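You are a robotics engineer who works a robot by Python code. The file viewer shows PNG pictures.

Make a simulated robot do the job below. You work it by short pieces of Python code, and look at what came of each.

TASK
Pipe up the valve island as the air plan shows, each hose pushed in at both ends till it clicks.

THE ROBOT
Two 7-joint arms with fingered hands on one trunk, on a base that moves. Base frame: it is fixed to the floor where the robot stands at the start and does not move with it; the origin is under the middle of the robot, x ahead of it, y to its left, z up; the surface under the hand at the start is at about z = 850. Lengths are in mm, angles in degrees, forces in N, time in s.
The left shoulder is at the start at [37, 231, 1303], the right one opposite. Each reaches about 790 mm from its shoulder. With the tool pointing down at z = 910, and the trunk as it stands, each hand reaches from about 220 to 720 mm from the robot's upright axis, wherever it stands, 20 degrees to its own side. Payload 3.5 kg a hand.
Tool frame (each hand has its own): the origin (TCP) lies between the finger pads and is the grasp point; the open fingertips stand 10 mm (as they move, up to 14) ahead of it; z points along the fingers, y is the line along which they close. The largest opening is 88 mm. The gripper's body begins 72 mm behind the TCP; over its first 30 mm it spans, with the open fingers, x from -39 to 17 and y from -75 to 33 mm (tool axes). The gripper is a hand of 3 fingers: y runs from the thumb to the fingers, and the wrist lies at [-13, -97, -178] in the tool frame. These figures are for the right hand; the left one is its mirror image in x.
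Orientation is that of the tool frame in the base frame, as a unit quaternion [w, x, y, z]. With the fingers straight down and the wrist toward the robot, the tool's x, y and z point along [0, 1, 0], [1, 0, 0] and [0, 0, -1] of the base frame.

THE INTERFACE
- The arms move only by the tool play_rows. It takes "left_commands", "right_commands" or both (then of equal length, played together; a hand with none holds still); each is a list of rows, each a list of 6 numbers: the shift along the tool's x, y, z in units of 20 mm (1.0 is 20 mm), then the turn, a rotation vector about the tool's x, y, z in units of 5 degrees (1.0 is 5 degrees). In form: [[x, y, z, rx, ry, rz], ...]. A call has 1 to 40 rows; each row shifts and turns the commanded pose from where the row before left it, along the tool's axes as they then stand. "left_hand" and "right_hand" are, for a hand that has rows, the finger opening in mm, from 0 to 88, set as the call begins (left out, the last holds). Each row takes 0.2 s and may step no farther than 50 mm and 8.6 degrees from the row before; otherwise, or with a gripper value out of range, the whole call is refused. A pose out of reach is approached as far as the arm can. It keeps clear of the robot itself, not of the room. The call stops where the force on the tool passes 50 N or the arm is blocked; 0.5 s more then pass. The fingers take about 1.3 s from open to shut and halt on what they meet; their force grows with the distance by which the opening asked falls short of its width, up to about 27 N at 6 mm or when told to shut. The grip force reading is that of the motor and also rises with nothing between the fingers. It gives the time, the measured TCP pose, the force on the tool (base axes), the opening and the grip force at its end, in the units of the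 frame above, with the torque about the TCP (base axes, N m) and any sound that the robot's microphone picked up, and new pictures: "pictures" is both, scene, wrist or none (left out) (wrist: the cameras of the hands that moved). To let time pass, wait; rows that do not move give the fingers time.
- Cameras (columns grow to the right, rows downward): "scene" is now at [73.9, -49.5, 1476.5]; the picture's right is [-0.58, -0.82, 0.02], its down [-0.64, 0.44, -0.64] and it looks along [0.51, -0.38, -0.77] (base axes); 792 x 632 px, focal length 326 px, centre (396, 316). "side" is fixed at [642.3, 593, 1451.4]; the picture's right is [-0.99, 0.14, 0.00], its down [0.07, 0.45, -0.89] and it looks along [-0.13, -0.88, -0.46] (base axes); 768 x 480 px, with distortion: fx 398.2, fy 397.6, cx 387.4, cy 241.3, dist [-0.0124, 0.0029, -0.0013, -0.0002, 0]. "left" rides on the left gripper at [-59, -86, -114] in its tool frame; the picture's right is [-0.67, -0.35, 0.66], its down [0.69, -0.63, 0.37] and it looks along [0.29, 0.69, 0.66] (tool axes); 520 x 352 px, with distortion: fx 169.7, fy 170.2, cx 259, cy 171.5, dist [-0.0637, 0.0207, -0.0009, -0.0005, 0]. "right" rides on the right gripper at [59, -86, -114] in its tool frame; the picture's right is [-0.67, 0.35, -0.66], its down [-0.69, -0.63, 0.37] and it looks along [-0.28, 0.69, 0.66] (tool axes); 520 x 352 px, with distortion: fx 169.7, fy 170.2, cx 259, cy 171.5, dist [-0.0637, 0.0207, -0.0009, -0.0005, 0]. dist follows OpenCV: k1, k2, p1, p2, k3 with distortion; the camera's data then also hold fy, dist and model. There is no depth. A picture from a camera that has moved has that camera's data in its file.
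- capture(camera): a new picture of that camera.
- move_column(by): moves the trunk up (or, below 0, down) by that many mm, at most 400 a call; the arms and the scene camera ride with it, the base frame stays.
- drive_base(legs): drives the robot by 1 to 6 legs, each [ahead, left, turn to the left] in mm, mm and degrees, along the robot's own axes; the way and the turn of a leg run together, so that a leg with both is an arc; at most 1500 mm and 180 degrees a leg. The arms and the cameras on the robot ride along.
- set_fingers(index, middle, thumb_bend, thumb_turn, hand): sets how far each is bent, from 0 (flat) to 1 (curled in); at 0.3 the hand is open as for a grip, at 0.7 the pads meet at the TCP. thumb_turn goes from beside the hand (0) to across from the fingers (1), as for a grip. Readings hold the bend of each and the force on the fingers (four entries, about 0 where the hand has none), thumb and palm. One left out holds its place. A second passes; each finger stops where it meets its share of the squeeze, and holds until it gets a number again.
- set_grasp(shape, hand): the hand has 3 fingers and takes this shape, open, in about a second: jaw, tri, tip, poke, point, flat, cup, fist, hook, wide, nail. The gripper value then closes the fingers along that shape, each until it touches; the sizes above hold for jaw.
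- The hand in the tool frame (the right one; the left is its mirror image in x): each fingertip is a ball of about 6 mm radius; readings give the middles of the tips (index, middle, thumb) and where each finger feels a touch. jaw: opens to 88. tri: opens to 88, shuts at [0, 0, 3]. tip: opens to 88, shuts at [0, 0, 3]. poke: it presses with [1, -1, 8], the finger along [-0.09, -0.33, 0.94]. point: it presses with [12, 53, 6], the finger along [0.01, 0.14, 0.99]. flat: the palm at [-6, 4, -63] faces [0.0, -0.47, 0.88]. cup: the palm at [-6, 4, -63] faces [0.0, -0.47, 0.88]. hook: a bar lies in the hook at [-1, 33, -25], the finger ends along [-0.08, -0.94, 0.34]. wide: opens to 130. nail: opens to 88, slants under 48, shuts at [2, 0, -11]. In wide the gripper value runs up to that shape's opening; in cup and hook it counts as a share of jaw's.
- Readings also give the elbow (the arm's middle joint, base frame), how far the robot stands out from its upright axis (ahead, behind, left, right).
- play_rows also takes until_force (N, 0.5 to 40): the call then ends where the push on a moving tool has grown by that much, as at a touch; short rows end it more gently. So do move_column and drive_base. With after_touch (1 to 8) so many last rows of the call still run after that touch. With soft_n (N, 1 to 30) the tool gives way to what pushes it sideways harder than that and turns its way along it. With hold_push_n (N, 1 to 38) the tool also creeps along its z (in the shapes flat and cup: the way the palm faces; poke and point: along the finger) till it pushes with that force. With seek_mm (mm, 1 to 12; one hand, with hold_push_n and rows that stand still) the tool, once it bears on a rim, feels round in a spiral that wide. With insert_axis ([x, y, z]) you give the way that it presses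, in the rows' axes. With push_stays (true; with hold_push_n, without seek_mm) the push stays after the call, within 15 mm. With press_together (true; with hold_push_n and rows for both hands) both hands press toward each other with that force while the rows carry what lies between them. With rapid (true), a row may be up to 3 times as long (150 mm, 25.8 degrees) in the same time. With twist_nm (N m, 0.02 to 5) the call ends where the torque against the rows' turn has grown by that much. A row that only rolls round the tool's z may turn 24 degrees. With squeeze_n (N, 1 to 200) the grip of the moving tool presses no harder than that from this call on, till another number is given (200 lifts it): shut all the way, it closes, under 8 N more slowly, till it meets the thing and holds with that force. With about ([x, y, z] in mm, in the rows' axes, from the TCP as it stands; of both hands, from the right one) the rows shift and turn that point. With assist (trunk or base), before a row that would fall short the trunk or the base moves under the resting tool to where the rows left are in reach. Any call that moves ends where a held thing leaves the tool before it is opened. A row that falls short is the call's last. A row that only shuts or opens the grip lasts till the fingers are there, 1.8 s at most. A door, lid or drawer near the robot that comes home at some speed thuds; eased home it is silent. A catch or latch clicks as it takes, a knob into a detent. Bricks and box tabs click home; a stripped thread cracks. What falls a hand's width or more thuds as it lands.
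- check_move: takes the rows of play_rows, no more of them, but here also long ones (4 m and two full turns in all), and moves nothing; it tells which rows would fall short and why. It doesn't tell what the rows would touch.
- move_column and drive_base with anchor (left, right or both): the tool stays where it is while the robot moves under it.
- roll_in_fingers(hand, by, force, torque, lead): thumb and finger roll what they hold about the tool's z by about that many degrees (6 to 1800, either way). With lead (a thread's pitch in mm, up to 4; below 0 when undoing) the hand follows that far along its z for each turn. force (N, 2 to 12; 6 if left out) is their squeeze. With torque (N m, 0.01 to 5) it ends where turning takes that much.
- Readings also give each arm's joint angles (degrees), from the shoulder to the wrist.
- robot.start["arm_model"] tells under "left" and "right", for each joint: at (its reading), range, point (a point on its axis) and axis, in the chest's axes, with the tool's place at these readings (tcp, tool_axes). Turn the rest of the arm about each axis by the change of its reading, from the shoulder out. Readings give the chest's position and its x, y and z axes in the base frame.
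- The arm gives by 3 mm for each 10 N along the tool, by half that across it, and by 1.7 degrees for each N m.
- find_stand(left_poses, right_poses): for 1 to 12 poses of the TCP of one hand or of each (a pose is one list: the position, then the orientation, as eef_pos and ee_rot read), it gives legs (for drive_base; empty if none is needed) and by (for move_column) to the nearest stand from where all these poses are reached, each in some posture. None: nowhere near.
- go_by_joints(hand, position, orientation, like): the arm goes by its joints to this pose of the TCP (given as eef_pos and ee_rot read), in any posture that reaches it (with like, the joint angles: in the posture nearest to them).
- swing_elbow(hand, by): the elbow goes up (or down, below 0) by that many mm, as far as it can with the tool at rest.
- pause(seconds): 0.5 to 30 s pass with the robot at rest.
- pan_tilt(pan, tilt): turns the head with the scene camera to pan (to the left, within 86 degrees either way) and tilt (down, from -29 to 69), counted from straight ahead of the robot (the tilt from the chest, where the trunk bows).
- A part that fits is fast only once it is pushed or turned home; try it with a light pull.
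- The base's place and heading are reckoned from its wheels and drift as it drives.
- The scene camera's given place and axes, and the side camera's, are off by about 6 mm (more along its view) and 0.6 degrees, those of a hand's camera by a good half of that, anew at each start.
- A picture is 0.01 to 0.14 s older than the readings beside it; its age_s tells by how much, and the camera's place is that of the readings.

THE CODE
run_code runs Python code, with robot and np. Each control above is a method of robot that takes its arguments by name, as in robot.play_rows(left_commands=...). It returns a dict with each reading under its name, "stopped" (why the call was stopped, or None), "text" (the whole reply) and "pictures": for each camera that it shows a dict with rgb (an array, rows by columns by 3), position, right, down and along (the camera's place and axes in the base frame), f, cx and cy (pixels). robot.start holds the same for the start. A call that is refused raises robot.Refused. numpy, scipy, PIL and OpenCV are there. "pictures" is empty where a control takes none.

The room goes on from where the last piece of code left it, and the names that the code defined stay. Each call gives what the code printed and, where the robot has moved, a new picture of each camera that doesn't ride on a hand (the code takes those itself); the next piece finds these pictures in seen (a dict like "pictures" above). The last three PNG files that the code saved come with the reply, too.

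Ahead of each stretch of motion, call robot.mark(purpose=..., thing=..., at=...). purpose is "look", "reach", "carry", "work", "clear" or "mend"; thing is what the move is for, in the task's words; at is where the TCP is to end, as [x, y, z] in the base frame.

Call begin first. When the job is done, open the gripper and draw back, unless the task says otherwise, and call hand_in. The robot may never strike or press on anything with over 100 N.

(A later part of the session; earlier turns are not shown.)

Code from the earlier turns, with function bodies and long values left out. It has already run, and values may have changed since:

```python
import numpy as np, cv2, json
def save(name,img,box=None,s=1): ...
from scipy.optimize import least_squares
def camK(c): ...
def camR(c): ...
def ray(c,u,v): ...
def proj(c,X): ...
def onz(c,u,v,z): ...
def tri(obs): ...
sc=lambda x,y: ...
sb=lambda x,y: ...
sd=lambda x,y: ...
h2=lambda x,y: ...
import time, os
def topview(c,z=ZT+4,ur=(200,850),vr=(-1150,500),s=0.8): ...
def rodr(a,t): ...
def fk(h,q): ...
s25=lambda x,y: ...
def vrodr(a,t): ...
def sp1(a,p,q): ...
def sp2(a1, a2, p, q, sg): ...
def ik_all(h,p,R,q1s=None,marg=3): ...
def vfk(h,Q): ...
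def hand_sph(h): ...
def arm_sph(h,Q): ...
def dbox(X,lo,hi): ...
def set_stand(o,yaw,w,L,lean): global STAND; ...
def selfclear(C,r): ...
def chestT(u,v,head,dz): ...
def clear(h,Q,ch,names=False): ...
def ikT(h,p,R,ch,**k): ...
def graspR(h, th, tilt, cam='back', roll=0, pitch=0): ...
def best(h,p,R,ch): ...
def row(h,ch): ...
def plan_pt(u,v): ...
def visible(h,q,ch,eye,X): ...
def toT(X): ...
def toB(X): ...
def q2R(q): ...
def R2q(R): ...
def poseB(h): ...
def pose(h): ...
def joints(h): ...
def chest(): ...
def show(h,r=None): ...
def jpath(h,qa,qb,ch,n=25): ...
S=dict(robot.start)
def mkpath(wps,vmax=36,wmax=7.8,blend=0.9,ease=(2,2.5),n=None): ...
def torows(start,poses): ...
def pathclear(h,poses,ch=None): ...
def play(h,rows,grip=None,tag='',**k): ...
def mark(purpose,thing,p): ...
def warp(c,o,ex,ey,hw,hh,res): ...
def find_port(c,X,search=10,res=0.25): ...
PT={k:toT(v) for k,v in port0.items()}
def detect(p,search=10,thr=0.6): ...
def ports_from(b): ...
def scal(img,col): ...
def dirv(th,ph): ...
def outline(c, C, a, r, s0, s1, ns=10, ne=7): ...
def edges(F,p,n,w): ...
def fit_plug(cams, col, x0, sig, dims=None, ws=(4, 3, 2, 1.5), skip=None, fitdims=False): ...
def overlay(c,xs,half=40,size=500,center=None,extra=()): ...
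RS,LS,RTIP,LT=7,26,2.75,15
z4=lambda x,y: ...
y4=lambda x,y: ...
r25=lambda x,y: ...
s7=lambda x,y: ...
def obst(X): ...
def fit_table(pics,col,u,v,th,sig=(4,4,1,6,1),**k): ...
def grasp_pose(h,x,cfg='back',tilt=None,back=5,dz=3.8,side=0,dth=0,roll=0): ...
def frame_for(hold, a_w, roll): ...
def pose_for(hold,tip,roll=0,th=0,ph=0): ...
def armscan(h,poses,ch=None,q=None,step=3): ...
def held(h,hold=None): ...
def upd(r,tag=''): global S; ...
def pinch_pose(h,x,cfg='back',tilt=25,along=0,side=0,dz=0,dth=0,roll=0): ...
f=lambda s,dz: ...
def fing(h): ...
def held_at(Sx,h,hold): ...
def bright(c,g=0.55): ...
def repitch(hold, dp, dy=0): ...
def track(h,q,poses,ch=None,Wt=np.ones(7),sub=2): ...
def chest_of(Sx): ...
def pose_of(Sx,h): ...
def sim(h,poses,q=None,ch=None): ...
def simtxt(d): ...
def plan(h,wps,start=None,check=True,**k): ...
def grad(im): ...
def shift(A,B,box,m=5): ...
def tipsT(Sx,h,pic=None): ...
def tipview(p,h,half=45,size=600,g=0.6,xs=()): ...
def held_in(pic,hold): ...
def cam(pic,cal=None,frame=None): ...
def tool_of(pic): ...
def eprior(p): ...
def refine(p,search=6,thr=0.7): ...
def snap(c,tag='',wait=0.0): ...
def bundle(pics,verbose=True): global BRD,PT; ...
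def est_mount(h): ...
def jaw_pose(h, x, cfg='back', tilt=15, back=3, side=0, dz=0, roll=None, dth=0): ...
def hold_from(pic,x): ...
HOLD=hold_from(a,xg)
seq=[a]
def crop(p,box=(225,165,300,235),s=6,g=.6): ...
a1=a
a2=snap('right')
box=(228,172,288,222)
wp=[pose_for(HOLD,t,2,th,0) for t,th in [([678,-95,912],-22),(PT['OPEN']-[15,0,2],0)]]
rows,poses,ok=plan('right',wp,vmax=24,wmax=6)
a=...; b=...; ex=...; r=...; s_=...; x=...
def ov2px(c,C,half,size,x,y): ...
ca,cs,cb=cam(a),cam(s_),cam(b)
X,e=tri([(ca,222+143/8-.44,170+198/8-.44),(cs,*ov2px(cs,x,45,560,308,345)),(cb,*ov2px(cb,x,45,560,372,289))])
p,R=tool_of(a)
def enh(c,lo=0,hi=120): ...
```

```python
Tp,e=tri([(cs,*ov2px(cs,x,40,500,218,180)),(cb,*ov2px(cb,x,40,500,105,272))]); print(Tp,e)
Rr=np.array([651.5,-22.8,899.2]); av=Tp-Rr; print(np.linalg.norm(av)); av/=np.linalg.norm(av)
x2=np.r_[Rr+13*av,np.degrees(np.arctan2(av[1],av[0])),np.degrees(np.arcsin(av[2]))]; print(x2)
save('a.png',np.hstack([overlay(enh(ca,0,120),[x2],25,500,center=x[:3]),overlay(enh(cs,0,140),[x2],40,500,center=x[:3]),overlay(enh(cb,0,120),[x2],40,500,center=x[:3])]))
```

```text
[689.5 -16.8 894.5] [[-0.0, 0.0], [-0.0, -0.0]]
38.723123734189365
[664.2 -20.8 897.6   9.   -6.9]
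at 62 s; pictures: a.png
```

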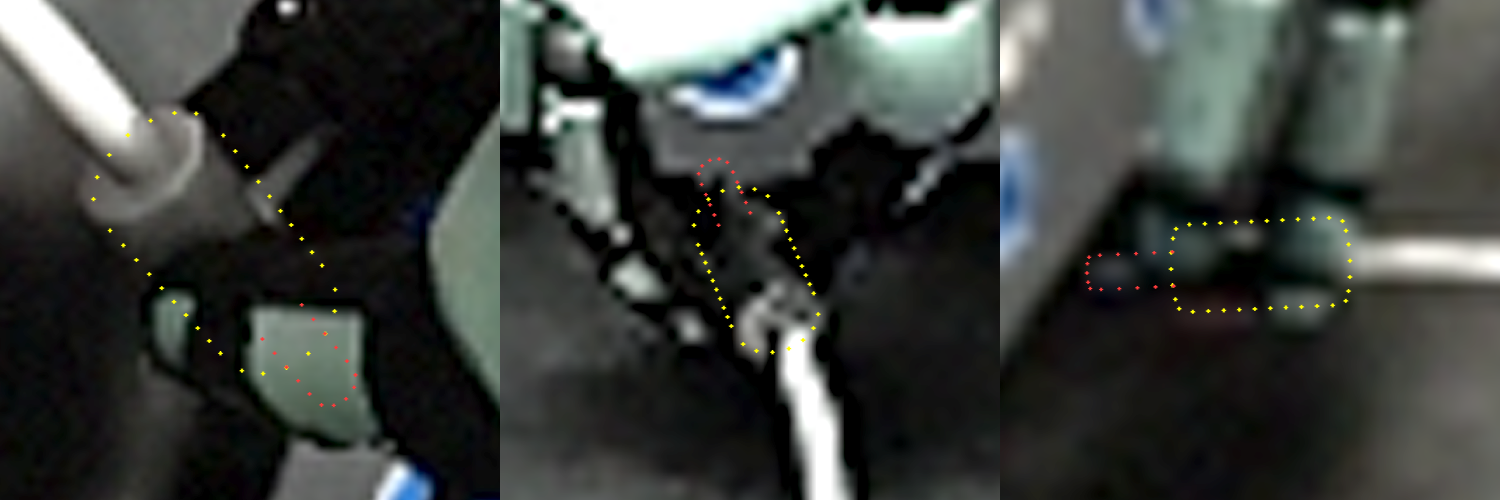

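```python
def hold_of(pic,x):
    p,R=tool_of(pic); return dict(C=R.T@(np.array(x[:3])-p),a=R.T@dirv(x[3],x[4]))
def align(pR,hold,tip,th=0,ph=0):
    # least turn that lays the held plug along (th,ph) with its tip at 'tip'
    p,R=pR; a=R@hold['a']; t=dirv(th,ph); w=np.cross(a,t); n=np.linalg.norm(w); R2=(rodr(w/n,np.arcsin(min(n,1)))@R) if n>1e-6 else R
    return np.array(tip,float)-t*(LS/2+LT)-R2@hold['C'],R2
H2=hold_of(a,x2); print(H2['C'],H2['a'].round(2).tolist())
st=tool_of(a); t=align(st,H2,PT['OPEN']-[5,0,0],2,-2)
rows,poses,ok=plan('right',[t],start=st,vmax=10,wmax=4)
if ok:
    r=play('right',rows); fing('right')
    a=snap('right',wait=.3); s_=snap('scene'); b=snap('side'); x=held_in(a,H2); print(x,list(a['obs']))
    ca,cs,cb=cam(a),cam(s_),cam(b)
    save('a.png',np.vstack([np.hstack([overlay(enh(ca,0,120),xs,25,500,center=x[:3],extra=ex),overlay(enh(cs,0,140),xs,40,500,center=x[:3],extra=ex),overlay(enh(cb,0,120),xs,40,500,center=x[:3],extra=ex)]) for xs in ([x],[])]))
```

```text
[-0.6 -1.1  7.1] [-0.91, 0.16, 0.38]
5 rows; every row is in reach | err 0.000 arm 33(row 1) hand 26 self 202 limit 60 q4min 70 q6min 75 dq 3 end [38, 37, -11, 76, 81, -75, -35] (26, 'low', 6)
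right T [671.7 -21.5 910.8] q [ 38.  37. -12.  77.  81. -76. -34.] elbow [ 367. -271. 1031.] F [-0.3  0.2 -0.4] w 4.5 gf 12.0 t 63.4
   {'right_touch': [[7.6, 3.6, 4.7], [-6.4, 5.9, 9.9], [1.8, -7.4, 5.0]], "right joints allow a turn about the tool's z of": [190.0, -80.0]}
  tips [[8.1, 7.7, 3.8], [-8.0, 8.1, 3.9], [0.4, -9.8, 2.0]] ff [9.1, 2.2, 0.0, 0.1, 10.5, 0.0] touch [[7.6, 3.6, 4.7], [-6.4, 5.9, 9.9], [1.8, -7.4, 5.0]] M [0.011, -0.05, -0.06]
[674.8 -22.1 904.1   2.3  -2. ] ['AIR', '1', 'OUT', 'SUCK', 'SHUT']
at 63 s; pictures: scene, side, a.png
```

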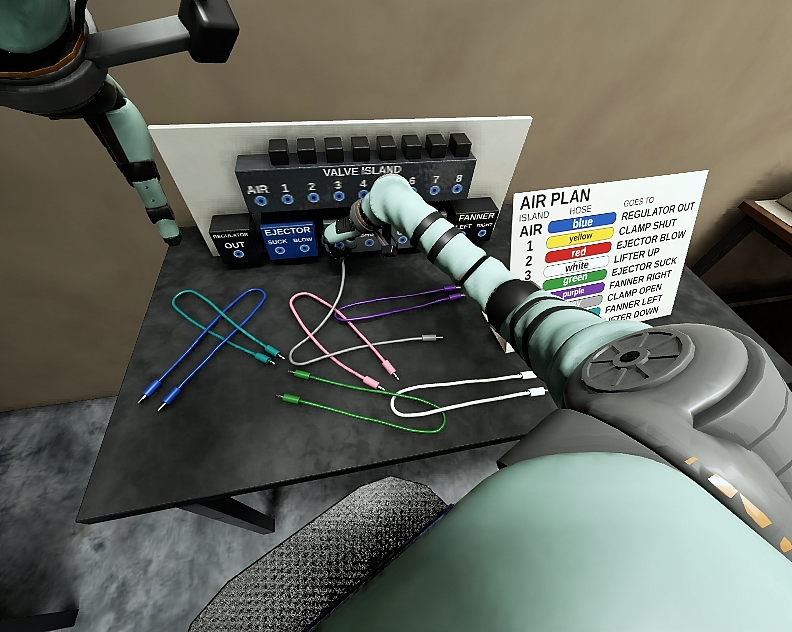

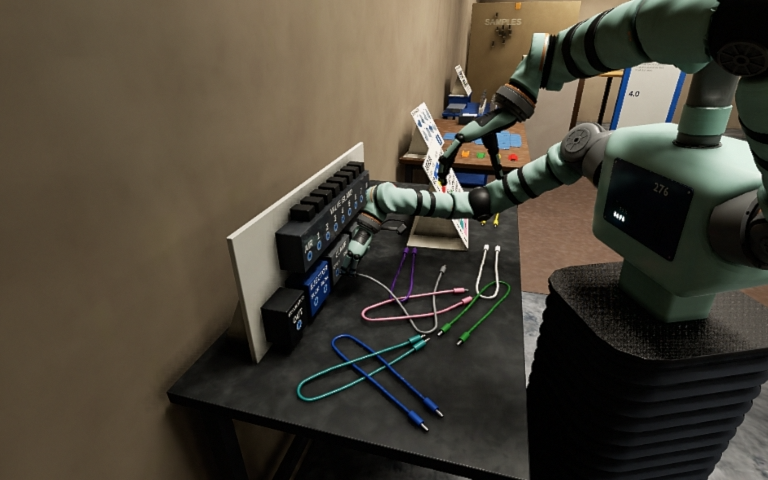

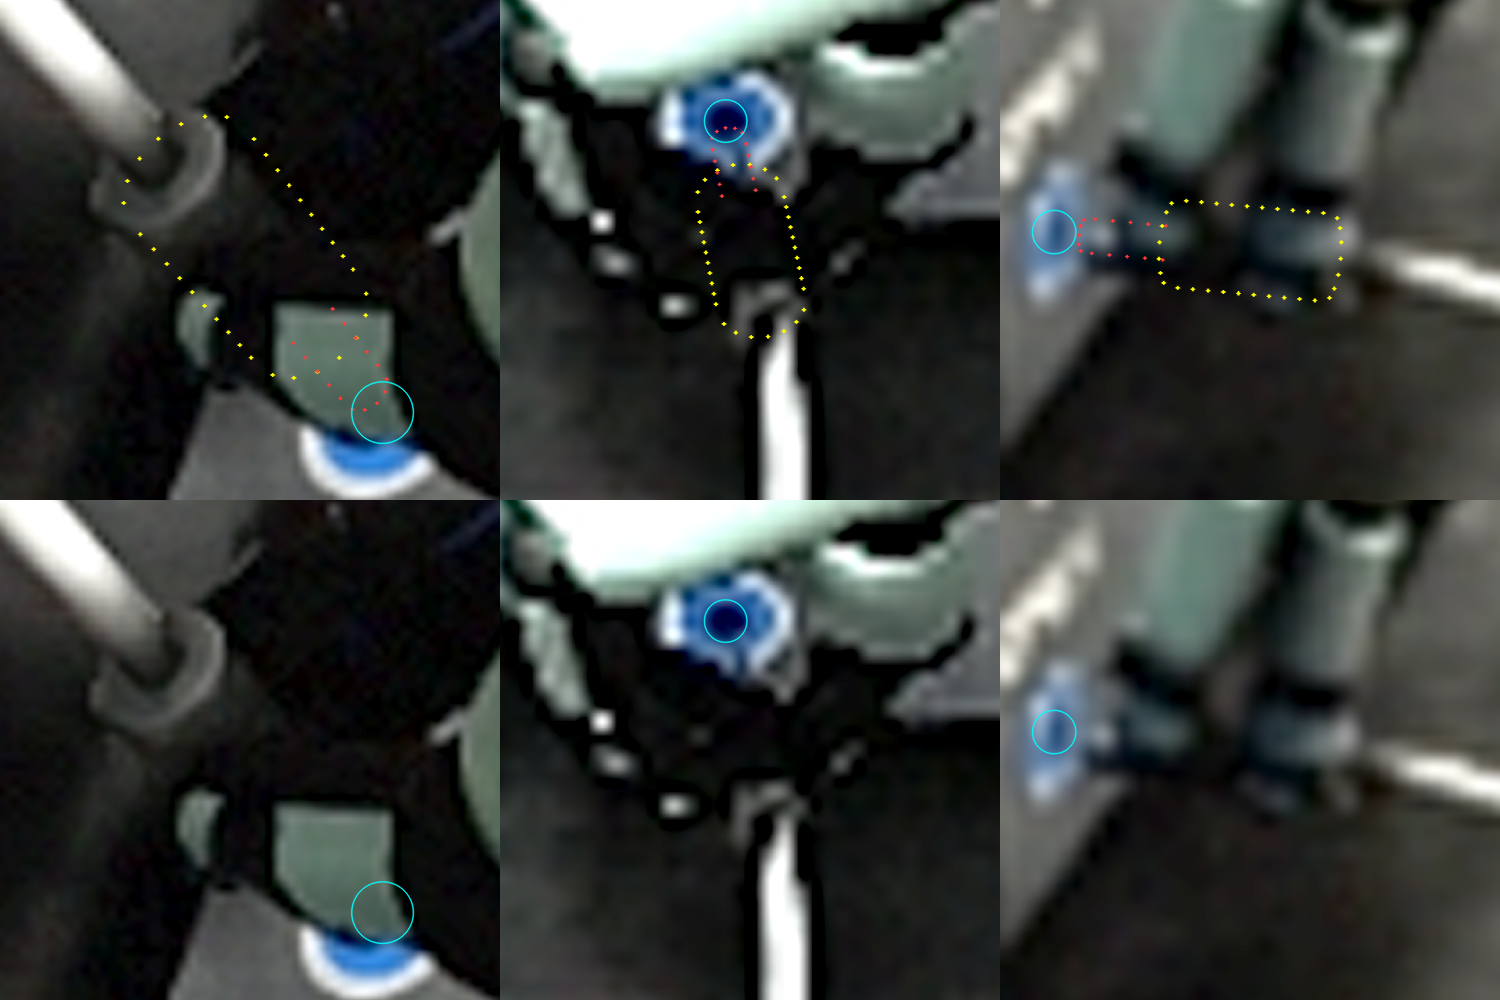

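```python
def axial(h,steps,d=(1,0,0)):
    R=pose(h)[1]; v=R.T@np.array(d,float); return [[float(x) for x in v*s/20]+[0,0,0] for s in steps]
p0=tool_of(a)[0]
mark('work','grey hose end into CLAMP OPEN',p0+[22,0,0])
r=play('right',axial('right',[3]*8),until_force=4); fing('right'); print(r['text'][:0],[k for k in r if 'sound' in k or 'click' in str(r[k])[:200]])
a=snap('right'); s_=snap('scene'); b=snap('side'); x=held_in(a,H2); print(x,tool_of(a)[0]-p0)
def three(x,xs,ex,pics=None,hi=(120,140,120)):
    pics=pics or (a,s_,b); return np.hstack([overlay(enh(cam(q),0,h_),xs,hf,500,center=x[:3],extra=ex) for q,h_,hf in zip(pics,hi,(28,40,40))])
save('a.png',np.vstack([three(x,[x],ex),three(x,[],[])]))
```

```text
right T [678.6 -19.1 908.8] q [ 39.  37. -12.  74.  81. -75. -36.] elbow [ 370. -267. 1035.] F [-0.3  0.1  0.5] w 3.7 gf 11.7 t 64.7
  STOPPED stopped in row 4 (right hand): the force on the tool changed by as much as was asked; the commanded pose now lies on the row's line, as far along as the tool got
   {"right joints allow a turn about the tool's z of": [190.0, -70.0], 'stopped in row 4 (right hand)': "the force on the tool changed by as much as was asked; the commanded pose now lies on the row's line, as far along as the tool got"}
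  tips [[5.0, 3.3, 2.1], [-9.2, 3.6, 1.9], [1.2, -4.1, 1.1]] ff [0.0, 0.0, 0.0, 0.0, 0.0, 0.1] touch None M [-0.017, 0.014, 0.01]
 []
[681.  -21.6 903.9   2.3  -2.1] [ 6.2  0.6 -0.2]
at 65 s; pictures: scene, side, a.png
```

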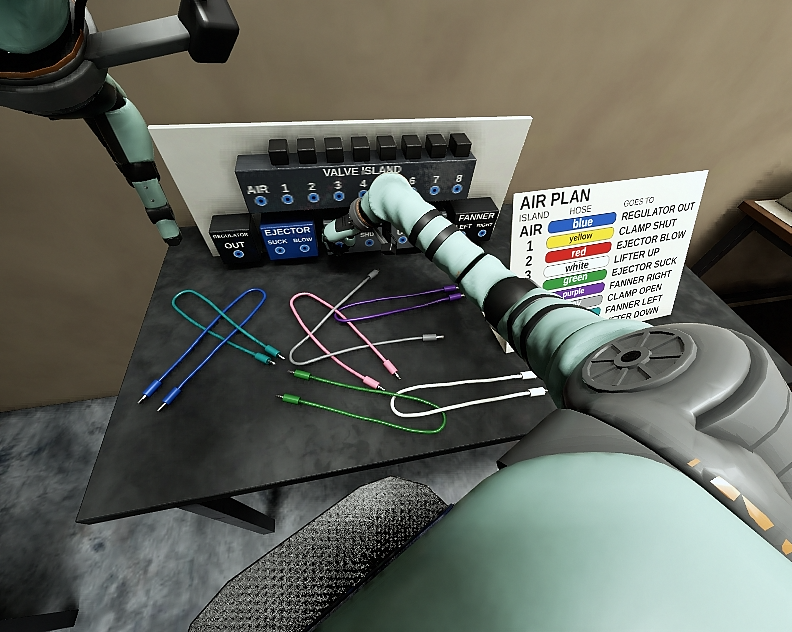

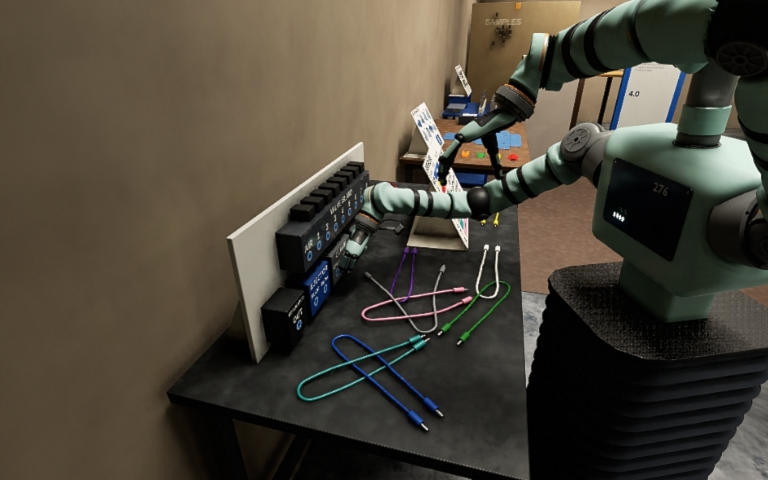

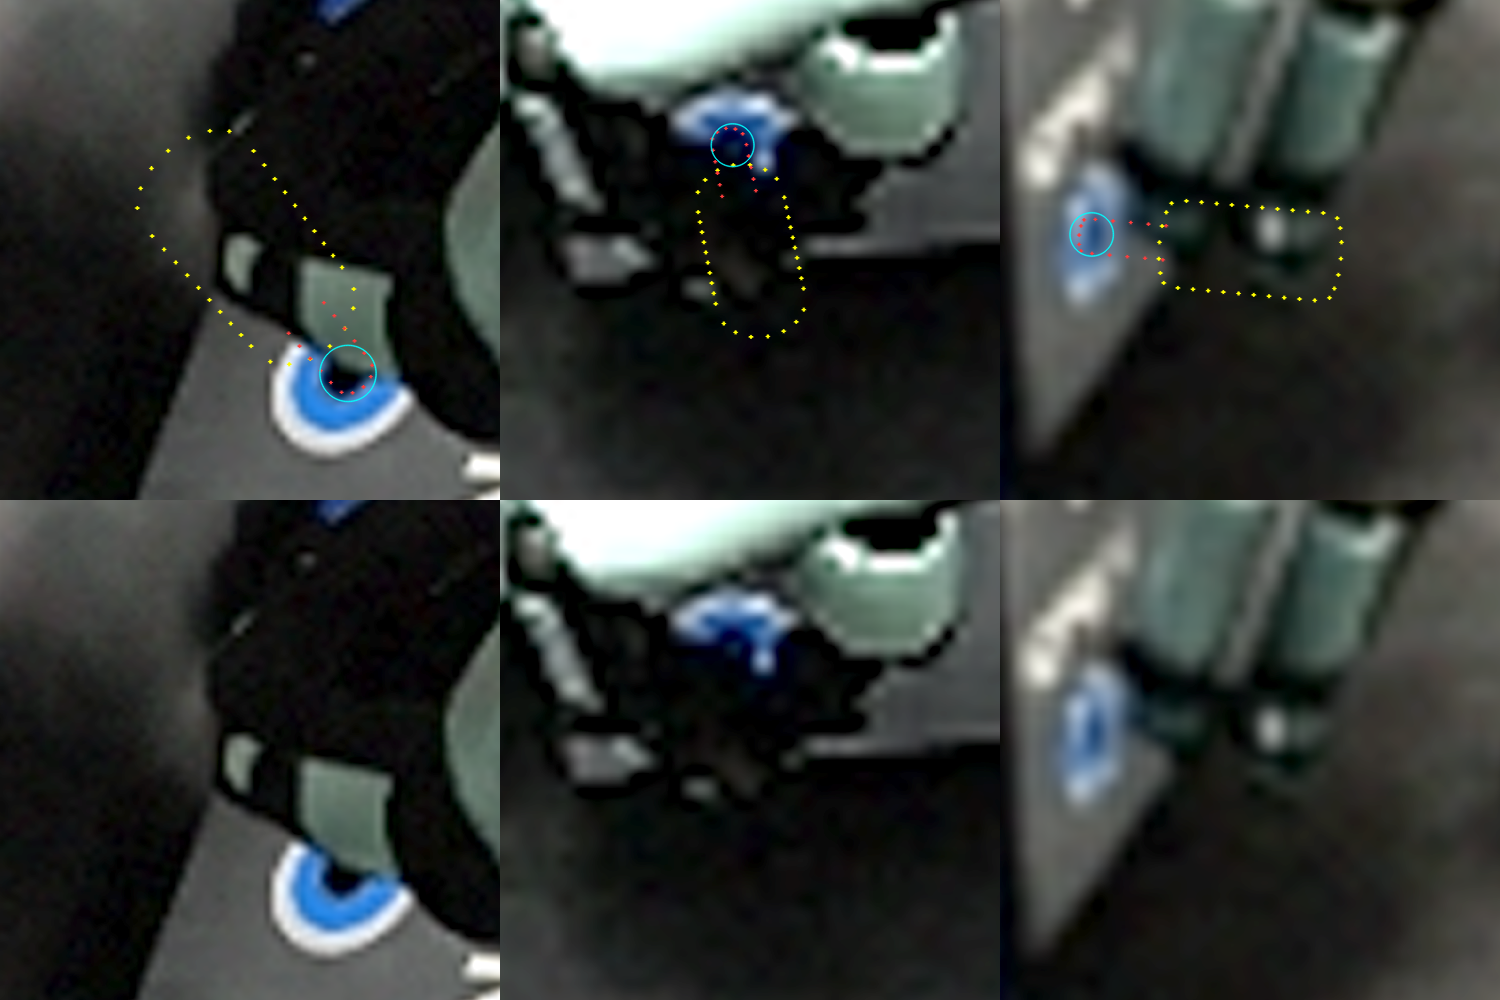

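```python
libsim=r'''
def gsim(t=15,cfg='back',N=5,off=0.0,Mh=10.,Fw=0.25,fingers='IMT',T=10,dt=0.05,k=4.,c0=0.27,mu=1.0,rt=5.,roll_use=0,Myaw=0.,fixed=False,xs=None,R_=11.3,ramp=2.0,verbose=False):
    # tool axes; plug nose along a; w is the outward normal in the xz plane
    sg=-1 if cfg=='back' else 1; tr=np.radians(t); a=np.array([sg*np.cos(tr),0,np.sin(tr)]); w=np.array([-sg*np.sin(tr),0,np.cos(tr)]); ey=np.array([0,1.,0])
    X=xs or ({'I':5,'M':-9,'T':0} if fingers=='IMT' else {'I':0.5,'T':0}); nm=list(X); sy=np.array([-1. if n=='T' else 1. for n in nm]); x=np.array([X[n] for n in nm],float)
    low=max([n for n in nm if n!='T'],key=lambda n:X[n]*w[0]); g=R_-0.5
    A=np.array([X[low],g,0]); B=np.array([X['T'],-g,0]); d=A-B; d-=(d@a)*a; d/=np.linalg.norm(d); dn=w-(w@d)*d; dn/=np.linalg.norm(dn)
    C=(A+B)/2; C=C+dn*off; roll=np.degrees(np.arctan2(d@w,d@ey)); ft=np.zeros((len(nm),3)); mt=np.zeros(len(nm)); a0=a.copy(); C0=C.copy()
    down=rodr(a,np.radians(roll_use))@dn; hist=[]; Ntop=0
    def forces(u,g,ft,mt,load):
        C1=C+u[:3]; a1=a+np.cross(u[3:6]/10,a); a1/=np.linalg.norm(a1); F=np.zeros(3); M=np.zeros(3); f2=ft.copy(); m2=mt.copy(); fn=np.zeros(len(nm)); fy=0
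        for i in range(len(nm)):
            P=np.array([x[i],sy[i]*g,0]); r=P-C1; s=r@a1; n=r-s*a1; D=np.linalg.norm(n); n/=D; kk=k*(1.6 if nm[i]=='T' else 1); fn[i]=max(0,kk*(R_-D)); rc=s*a1+7*n
            du=u[:3]+np.cross(u[3:6]/10,rc); c=c0*np.clip((12/max(fn[i],1))**.35,.7,2)
            f=(ft[i]-kk*du)/(1+kk*c*dt*load[1]); f-=(f@n)*n; m=(mt[i]-kk*rt*(u[3:6]/10@n))/(1+kk*c*dt*load[1]); tot=np.hypot(np.linalg.norm(f),m)
            if tot>mu*fn[i]: f*=mu*fn[i]/tot; m*=mu*fn[i]/tot
            f2[i]=f; m2[i]=m; Fi=f-fn[i]*n; F+=Fi; M+=np.cross(rc,Fi)+m*rt*n
            if nm[i]=='T': fy=Fi[1]
        side=np.cross(down,a1); F+=load[0]*Fw*down; M+=load[0]*(-Mh*np.cross(a1,down)+Myaw*down)
        return np.r_[F,M/10]-0.02*u[:6],f2,m2,fn,fy
    # close on the table: y and yaw free, no friction history
    def r0(v):
        u=np.r_[d*v[0],dn*v[1]]; e=forces(u,v[2],ft*0,mt*0,(0,1e5)); return [e[0][:3]@d,e[0][3:]@dn,e[4]-N]
    v=least_squares(r0,[0,0,R_-1.2]).x; C=C+d*v[0]; a=a+np.cross(dn*v[1]/10,a); a/=np.linalg.norm(a); g=v[2]; a0=a.copy(); C0=C.copy(); u=np.zeros(7)
    for it in range(int(T/dt)):
        ld=(min(1,it*dt/ramp),1)
        def rr(u):
            e=forces(u,g+u[6],ft,mt,ld); return np.r_[e[0],u[6]*10 if fixed else (e[4]-N)]
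        u=np.zeros(7)
        for j in range(3):
            e0=rr(u); J=np.stack([(rr(u+1e-4*np.eye(7)[q])-e0)/1e-4 for q in range(7)],1); u=u-np.linalg.solve(J+1e-6*np.eye(7),e0)
            if np.abs(u).max()>3: break
        if np.abs(u).max()>1.0: return dict(t=round(it*dt,1),roll=round(roll),hist=hist)
        _,ft,mt,fn,_=forces(u,g+u[6],ft,mt,ld); g+=u[6]; C=C+u[:3]; a=a+np.cross(u[3:6]/10,a); a/=np.linalg.norm(a)
        if (it+1)%int(round(2.5/dt))==0: hist.append((round(float((C-C0)@dn),1),round(float(-np.degrees((a-a0)@dn))),round(float(np.degrees((a-a0)@d))))+((tuple(fn.round(1).tolist()),) if verbose else ()))
    return dict(t=None,roll=round(roll),hist=hist)
'''
exec(libsim); t0=time.time()
print('try1',gsim(20,'back',24,0.5,3,dt=0.025,T=5)); print('try2',gsim(25,'back',12,0.2,5,fingers='IT',dt=0.1,T=15)); print('try3',gsim(15,'back',12,0.,6,dt=0.1,T=15,verbose=True))
for t,cfg in ((0,'back'),(15,'back'),(35,'fwd'),(50,'fwd')):
    for N in (4,8):
        for off in (-1,0):
            print(t,cfg,N,off,gsim(t,cfg,N,off,10,dt=0.125,T=12.5))
print(time.time()-t0)
```

```text
try1 {'t': 0.5, 'roll': 5, 'hist': []}
try2 {'t': 5.5, 'roll': 1, 'hist': [(1.0, 3, 0), (4.9, 8, 0)]}
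try3 {'t': 5.6, 'roll': 3, 'hist': [(1.1, -3, 1, (8.0, 3.8, 11.8)), (3.9, -2, 4, (8.3, 2.2, 10.7))]}
0 back 4 -1 {'t': None, 'roll': 0, 'hist': [(-0.2, 3, 0), (-0.3, 8, 1), (-0.4, 13, 2), (-0.7, 19, 4), (-1.4, 29, 9)]}
0 back 4 0 {'t': None, 'roll': 0, 'hist': [(0.3, 4, 0), (0.8, 9, 0), (1.4, 15, 0), (2.2, 21, -1), (3.0, 28, -2)]}
0 back 8 -1 {'t': 7.6, 'roll': 0, 'hist': [(-0.8, 3, 0), (-1.9, 6, 1), (-5.8, 17, 9)]}
0 back 8 0 {'t': None, 'roll': 0, 'hist': [(0.3, 3, 0), (0.8, 8, 0), (1.6, 14, 0), (2.8, 22, -1), (4.5, 30, -4)]}
15 back 4 -1 {'t': None, 'roll': 3, 'hist': [(0.0, 1, 0), (0.2, 4, 0), (0.4, 7, -1), (0.6, 11, -1), (0.9, 15, -1)]}
15 back 4 0 {'t': None, 'roll': 3, 'hist': [(0.5, 2, 0), (1.2, 5, 0), (2.2, 9, 0), (3.5, 13, -1), (5.7, 19, -4)]}
15 back 8 -1 {'t': None, 'roll': 3, 'hist': [(-0.3, -1, 0), (-0.5, -1, 0), (-1.0, -1, -1), (-1.7, -1, -2), (-3.1, -2, -3)]}
15 back 8 0 {'t': 9.0, 'roll': 3, 'hist': [(0.7, 0, 1), (2.0, 2, 1), (4.6, 6, 2)]}
35 fwd 4 -1 {'t': None, 'roll': 13, 'hist': [(0.6, -1, 2), (1.3, 0, 3), (2.2, 2, 5), (3.4, 5, 8), (5.2, 10, 10)]}
35 fwd 4 0 {'t': 10.8, 'roll': 13, 'hist': [(0.8, 0, 2), (1.9, 2, 4), (3.4, 7, 6), (6.0, 15, 9)]}
35 fwd 8 -1 {'t': 9.2, 'roll': 13, 'hist': [(0.8, -6, 3), (1.9, -7, 7), (3.9, -3, 13)]}
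35 fwd 8 0 {'t': 5.9, 'roll': 13, 'hist': [(1.5, -4, 4), (4.4, 3, 11)]}
50 fwd 4 -1 {'t': None, 'roll': 18, 'hist': [(0.4, -1, 1), (1.0, 2, 3), (1.6, 5, 4), (2.4, 9, 4), (3.5, 14, 5)]}
50 fwd 4 0 {'t': None, 'roll': 18, 'hist': [(0.5, 3, 1), (1.2, 7, 1), (2.3, 13, 1), (3.8, 20, 2), (6.0, 29, 3)]}
50 fwd 8 -1 {'t': 11.2, 'roll': 18, 'hist': [(0.7, -5, 2), (1.4, -3, 5), (2.4, 1, 6), (4.7, 11, 9)]}
50 fwd 8 0 {'t': 6.8, 'roll': 18, 'hist': [(1.1, 0, 2), (2.9, 9, 4)]}
33.77812480926514
at 65 s; pictures: none, as the robot has not moved
```

```python
print(onz(cam(s_),372,274,858),onz(cam(b),368,275,858))
X=onz(cam(s_),372,274,858)
xg=fit_table([s_,b,a],'grey',X[0],X[1],-42); print(xg)
save('a.png',np.hstack([overlay(cam(q),[xg],45,450) for q in (a,s_,b)]))
g=jaw_pose('right',xg); p,R=pose('right')
rows,poses,ok=plan('right',[(p+[-28,-5,3],R),(g[0]+[0,0,40],g[1]),(g[0]+[0,0,24],g[1])],vmax=24)
```

```text
[648.4 -89.1 858. ] [647.5 -94.2 858. ]
[646.1 -88.9 860.  -46.6  -1.8   7.   26. ]
8 rows; every row is in reach | err 0.000 arm 30(row 1) hand 25 self 190 limit 49 q4min 75 q6min 74 dq 10 end [24, 35, -7, 94, 51, -78, 14] (25, 'low', 6)
at 65 s; pictures: scene, side, a.png
```

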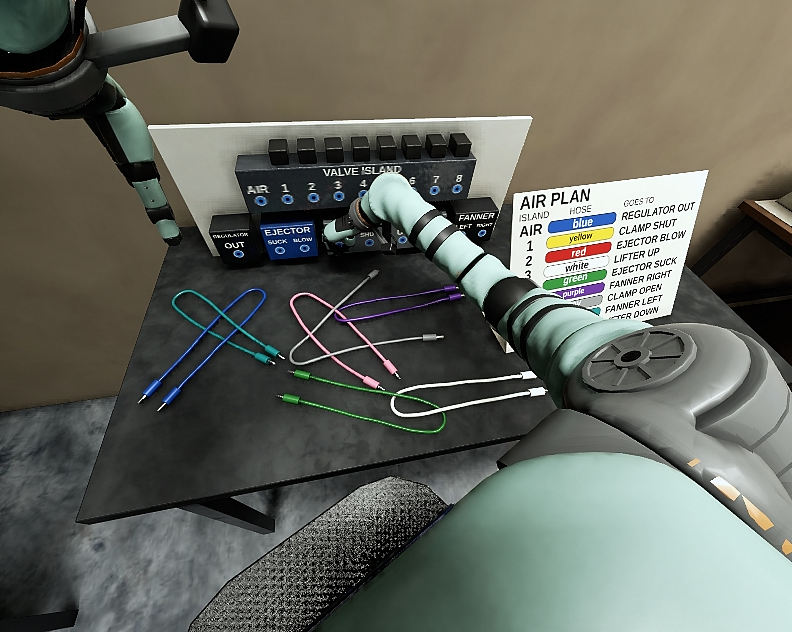

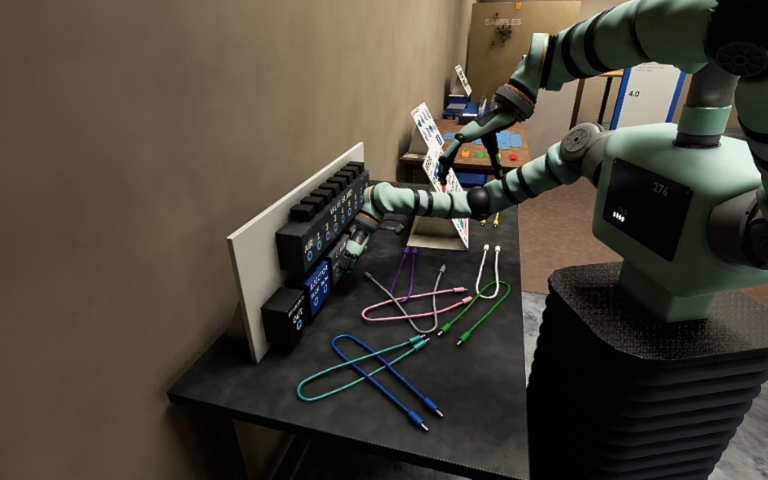

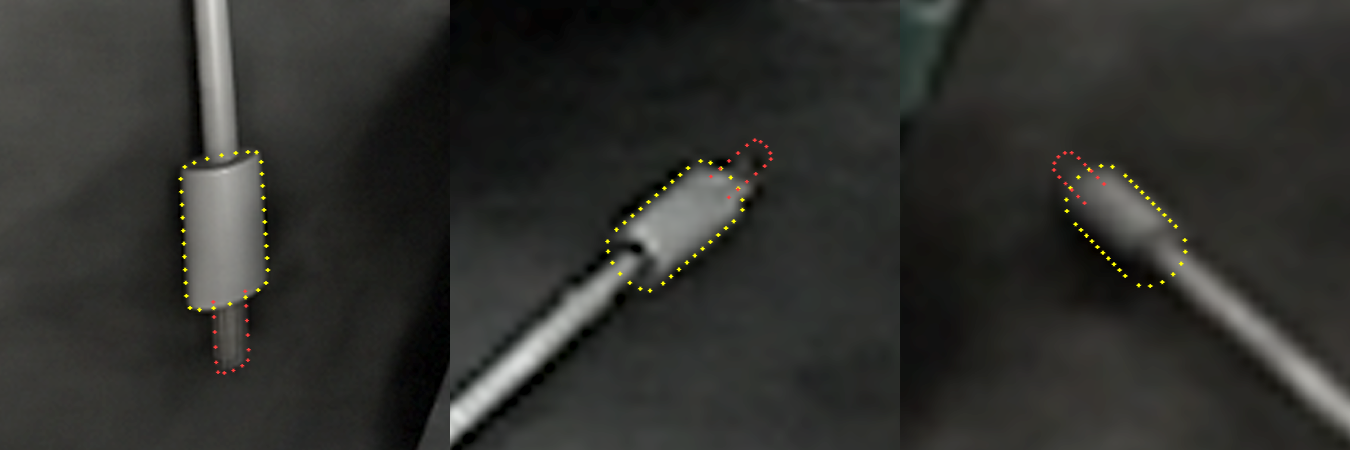

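```python
mark('mend','grey hose end',g[0])
prev=[a,s_]
r=play('right',rows,grip=23)
a=snap('right',wait=.2); xg=fit_plug([cam(q) for q in [a]+prev],'grey',xg[:5],[3,3,2,5,4]); print(xg,list(a['obs']))
save('a.png',np.hstack([tipview(a,'right',50,600,.6,[xg]),overlay(cam(prev[0]),[xg],45,600)]))
```

```text
right T [642.2 -88.8 887.3] q [ 24.  36.  -8.  95.  51. -78.  16.] elbow [ 313. -303.  992.] F [ 0.3  0.7 -0.8] w 21.3 gf 0.1 t 66.8
   {"right joints allow a turn about the tool's z of": [160.0, -130.0]}
[647.2 -89.1 858.3 -45.1  -5.9   7.   26. ] ['1', '2', '3', 'SUCK', 'BLOW', 'OPEN', 'UP', 'DOWN']
at 67 s; pictures: scene, side, a.png
```

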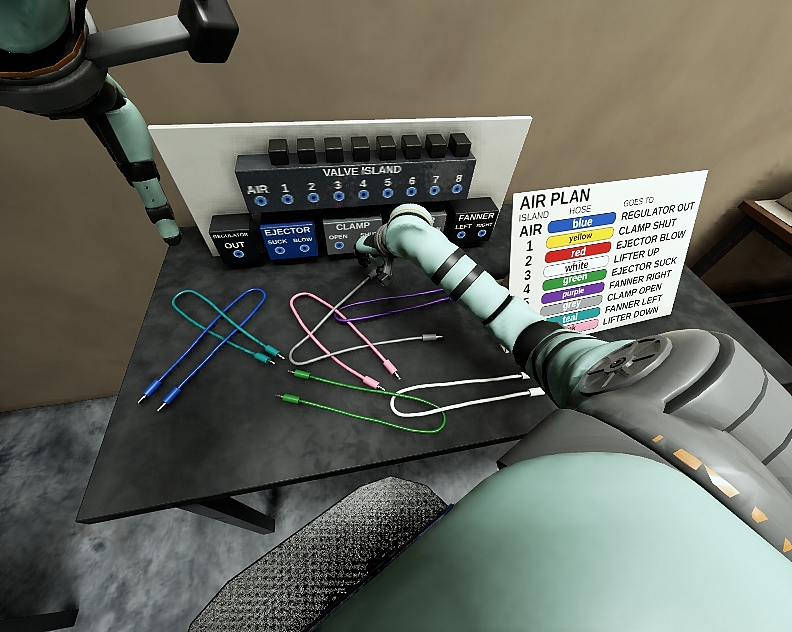

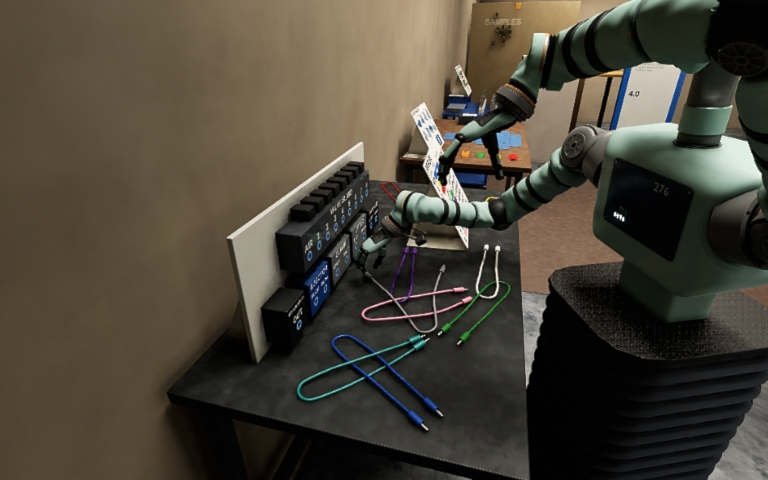

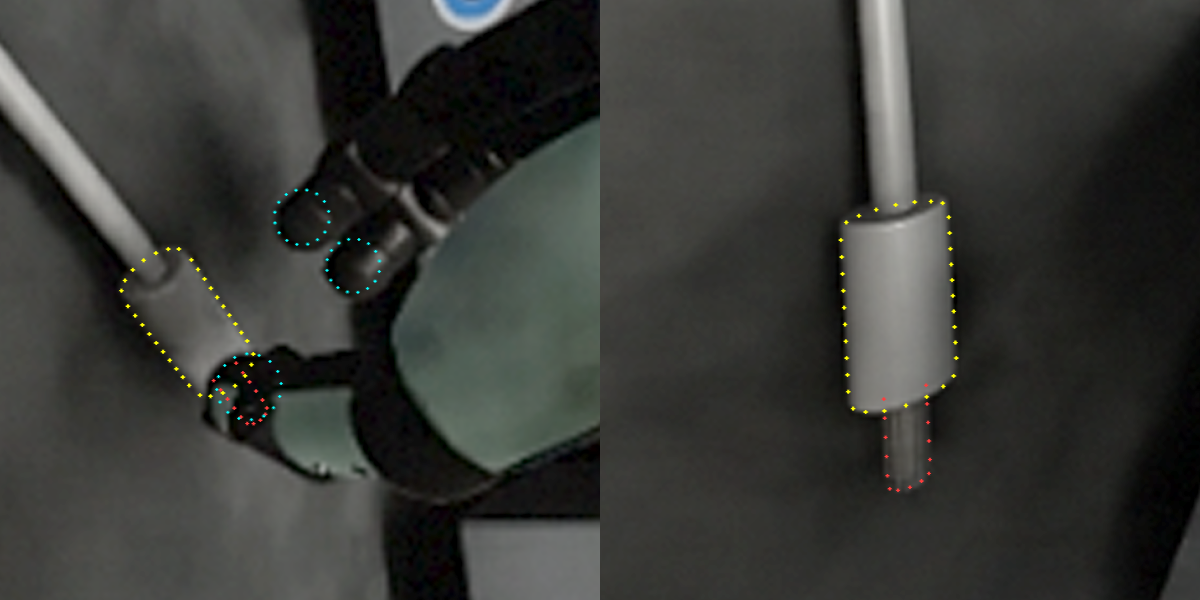

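```python
def hold_from(pic,x):
    p,R=tool_of(pic); a=dirv(x[3],x[4]); left=np.array([-a[1],a[0],0]); left/=np.linalg.norm(left); C=np.array(x[:3],float); C+=left*((p+R@[0,-1.0,3]-C)@left)
    at=R.T@a; at[1]=0; return dict(C=R.T@(C-p),a=at/np.linalg.norm(at))
def descend(h,st,g,press=0.6,force=3,grip=None):
    p,R=st; z0=g[0][2]; zs=[z for z in np.linspace(p[2],z0+3,max(2,int(np.ceil((p[2]-z0-3)/5))+1))[1:]]+list(z0+np.array([1.5,.5,-.5,-1.5,-2.5,-3.5,-4.5]))
    poses=[(np.r_[g[0][:2],z],g[1]) for z in zs]
    rows=torows(st,poses)+[[float(v) for v in g[1].T@[0,0,-press]/20]+[0,0,0]]
    return play(h,rows,until_force=force,after_touch=1,grip=grip)
g=jaw_pose('right',xg,tilt=10,back=3)
r=descend('right',tool_of(a),g); fing('right')
r=play('right',[[0]*6]*2,grip=0,squeeze_n=5); fing('right')
a0=snap('right'); HOLD=hold_from(a0,xg); print(HOLD['C'],HOLD['a'].round(2).tolist(),tipsT(S,'right',a0)[0])
save('a.png',np.hstack([crop(a0,(222,170,292,240),8,.5),overlay(bright(cam(a0)),[held_in(a0,HOLD)],35,560)]))
```

```text
right T [644.6 -85.3 860.5] q [ 25.  36.  -8.  88.  56. -75.  10.] elbow [ 322. -300.  996.] F [-0.2  0.1  2.8] w 22.5 gf 0.1 t 69.8
   {'right_touch': [None, None, [3.3, -21.3, 10.1]], "right joints allow a turn about the tool's z of": [150.0, -100.0], 'a touch in row 10; it went on from row 13': ''}
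  tips [[5.0, 17.6, 3.1], [-9.0, 18.1, 4.6], [0.0, -18.7, 2.9]] ff [0.1, 0.1, 0.1, 0.1, 2.1, 0.0] touch [None, None, [3.3, -21.3, 10.1]] M [-0.006, 0.063, -0.03]
right T [645.  -87.2 862.3] q [ 25.  36.  -8.  88.  56. -75.  10.] elbow [ 322. -300.  996.] F [1.5 0.2 4.2] w 5.1 gf 5.0 t 70.7
   {'left_mean force': [0.15, -0.15, 0.24], 'right_mean force': [0.5, 0.3, 3.3], 'right_touch': [[8.3, 10.5, 9.6], [-9.2, 4.4, 5.2], [0.1, -9.3, 3.5]], "right joints allow a turn about the tool's z of": [150.0, -100.0]}
  tips [[5.9, 9.2, 4.9], [-8.8, 9.5, 4.5], [-0.1, -14.1, 3.1]] ff [5.4, 0.3, 0.1, 0.0, 1.6, 0.0] touch [[8.3, 10.5, 9.6], [-9.2, 4.4, 5.2], [0.1, -9.3, 3.5]] M [0.063, 0.006, -0.03]
[-2.8 -1.   3.9] [-0.96, 0.0, 0.28] [[648.1 -76.4 856.1]
 [658.4 -86.5 859. ]
 [635.4 -96.8 858.2]]
at 71 s; pictures: scene, side, a.png
```

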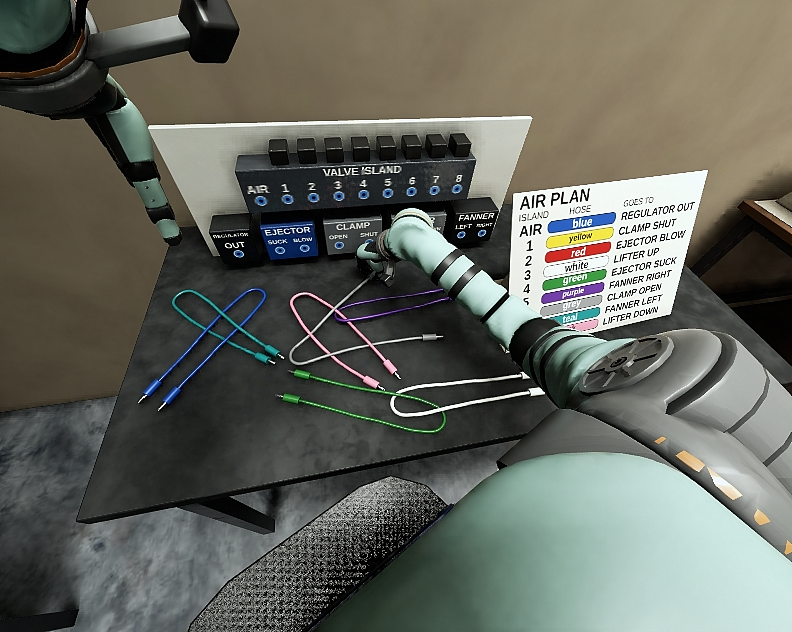

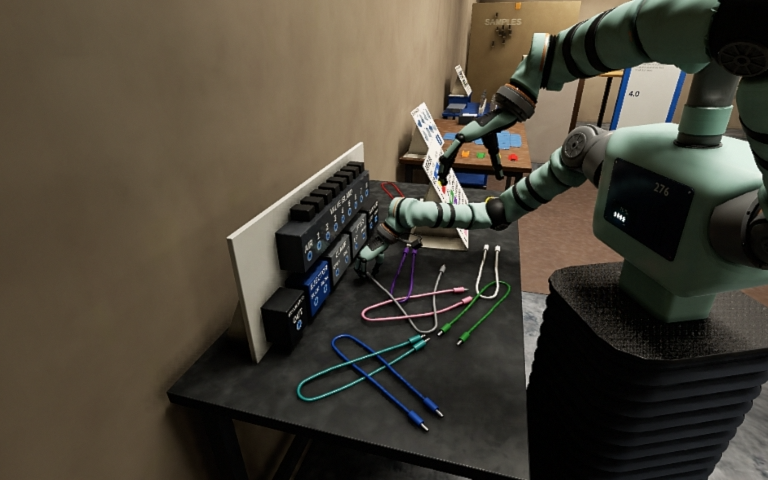

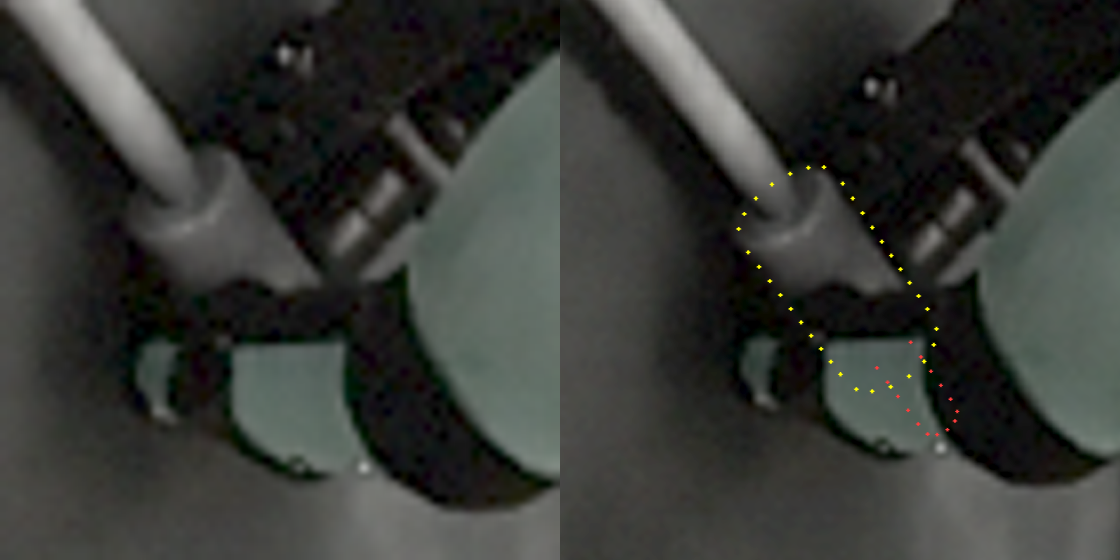

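```python
st=tool_of(a0); x=held_in(a0,HOLD); tip0=x[:3]+dirv(x[3],x[4])*28
wp=[(st[0]+[0,0,14],st[1]),pose_for(HOLD,[680,-85,897],2,-30,-1),pose_for(HOLD,PT['OPEN']-[15,8,0],2,-5,0),pose_for(HOLD,PT['OPEN']-[8,0,0],2,0,0)]
rows,poses,ok=plan('right',wp,start=st,vmax=24,wmax=7,ease=(3,2),check=False)
if ok:
    mark('carry','grey hose end to CLAMP OPEN',wp[-1][0])
    r=play('right',rows); fing('right')
    a=snap('right'); s_=snap('scene'); b=snap('side'); x=held_in(a,HOLD); print(x,x[:3]+28*dirv(x[3],x[4])-PT['OPEN'],list(a['obs']))
    save('a.png',np.vstack([three(x,[x],ex),three(x,[],[])])); save('b.png',np.hstack([crop(q,(222,170,292,240),8,.5) for q in (a0,a)]))
```

```text
10 rows;  | err 0.000 arm 27(row 6) hand 26 self 195 limit 55 q4min 68 q6min 74 dq 7 end [41, 37, -12, 69, 91, -81, -42] (27, 'table', 6)
right T [667.5 -20.5 903.2] q [ 41.  38. -13.  69.  92. -81. -42.] elbow [ 380. -262. 1044.] F [0.1 0.  0.3] w 7.2 gf 5.3 t 73.2
   {'right_touch': [[4.0, 5.1, 2.4], [-9.2, 4.5, 3.7], [-0.5, -9.3, 3.1]], "right joints allow a turn about the tool's z of": [200.0, -60.0]}
  tips [[4.6, 9.6, 3.1], [-9.5, 8.9, 3.8], [0.0, -12.9, 2.1]] ff [3.7, 2.8, 0.0, 0.0, 6.1, 0.0] touch [[4.0, 5.1, 2.4], [-9.2, 4.5, 3.7], [-0.5, -9.3, 3.1]] M [-0.008, 0.018, -0.01]
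[671.8 -22.  900.7   0.2  -0.3] [-8.2 -0.9 -2.2] ['AIR', '1', 'OUT', 'SHUT']
at 73 s; pictures: scene, side, a.png, b.png
```

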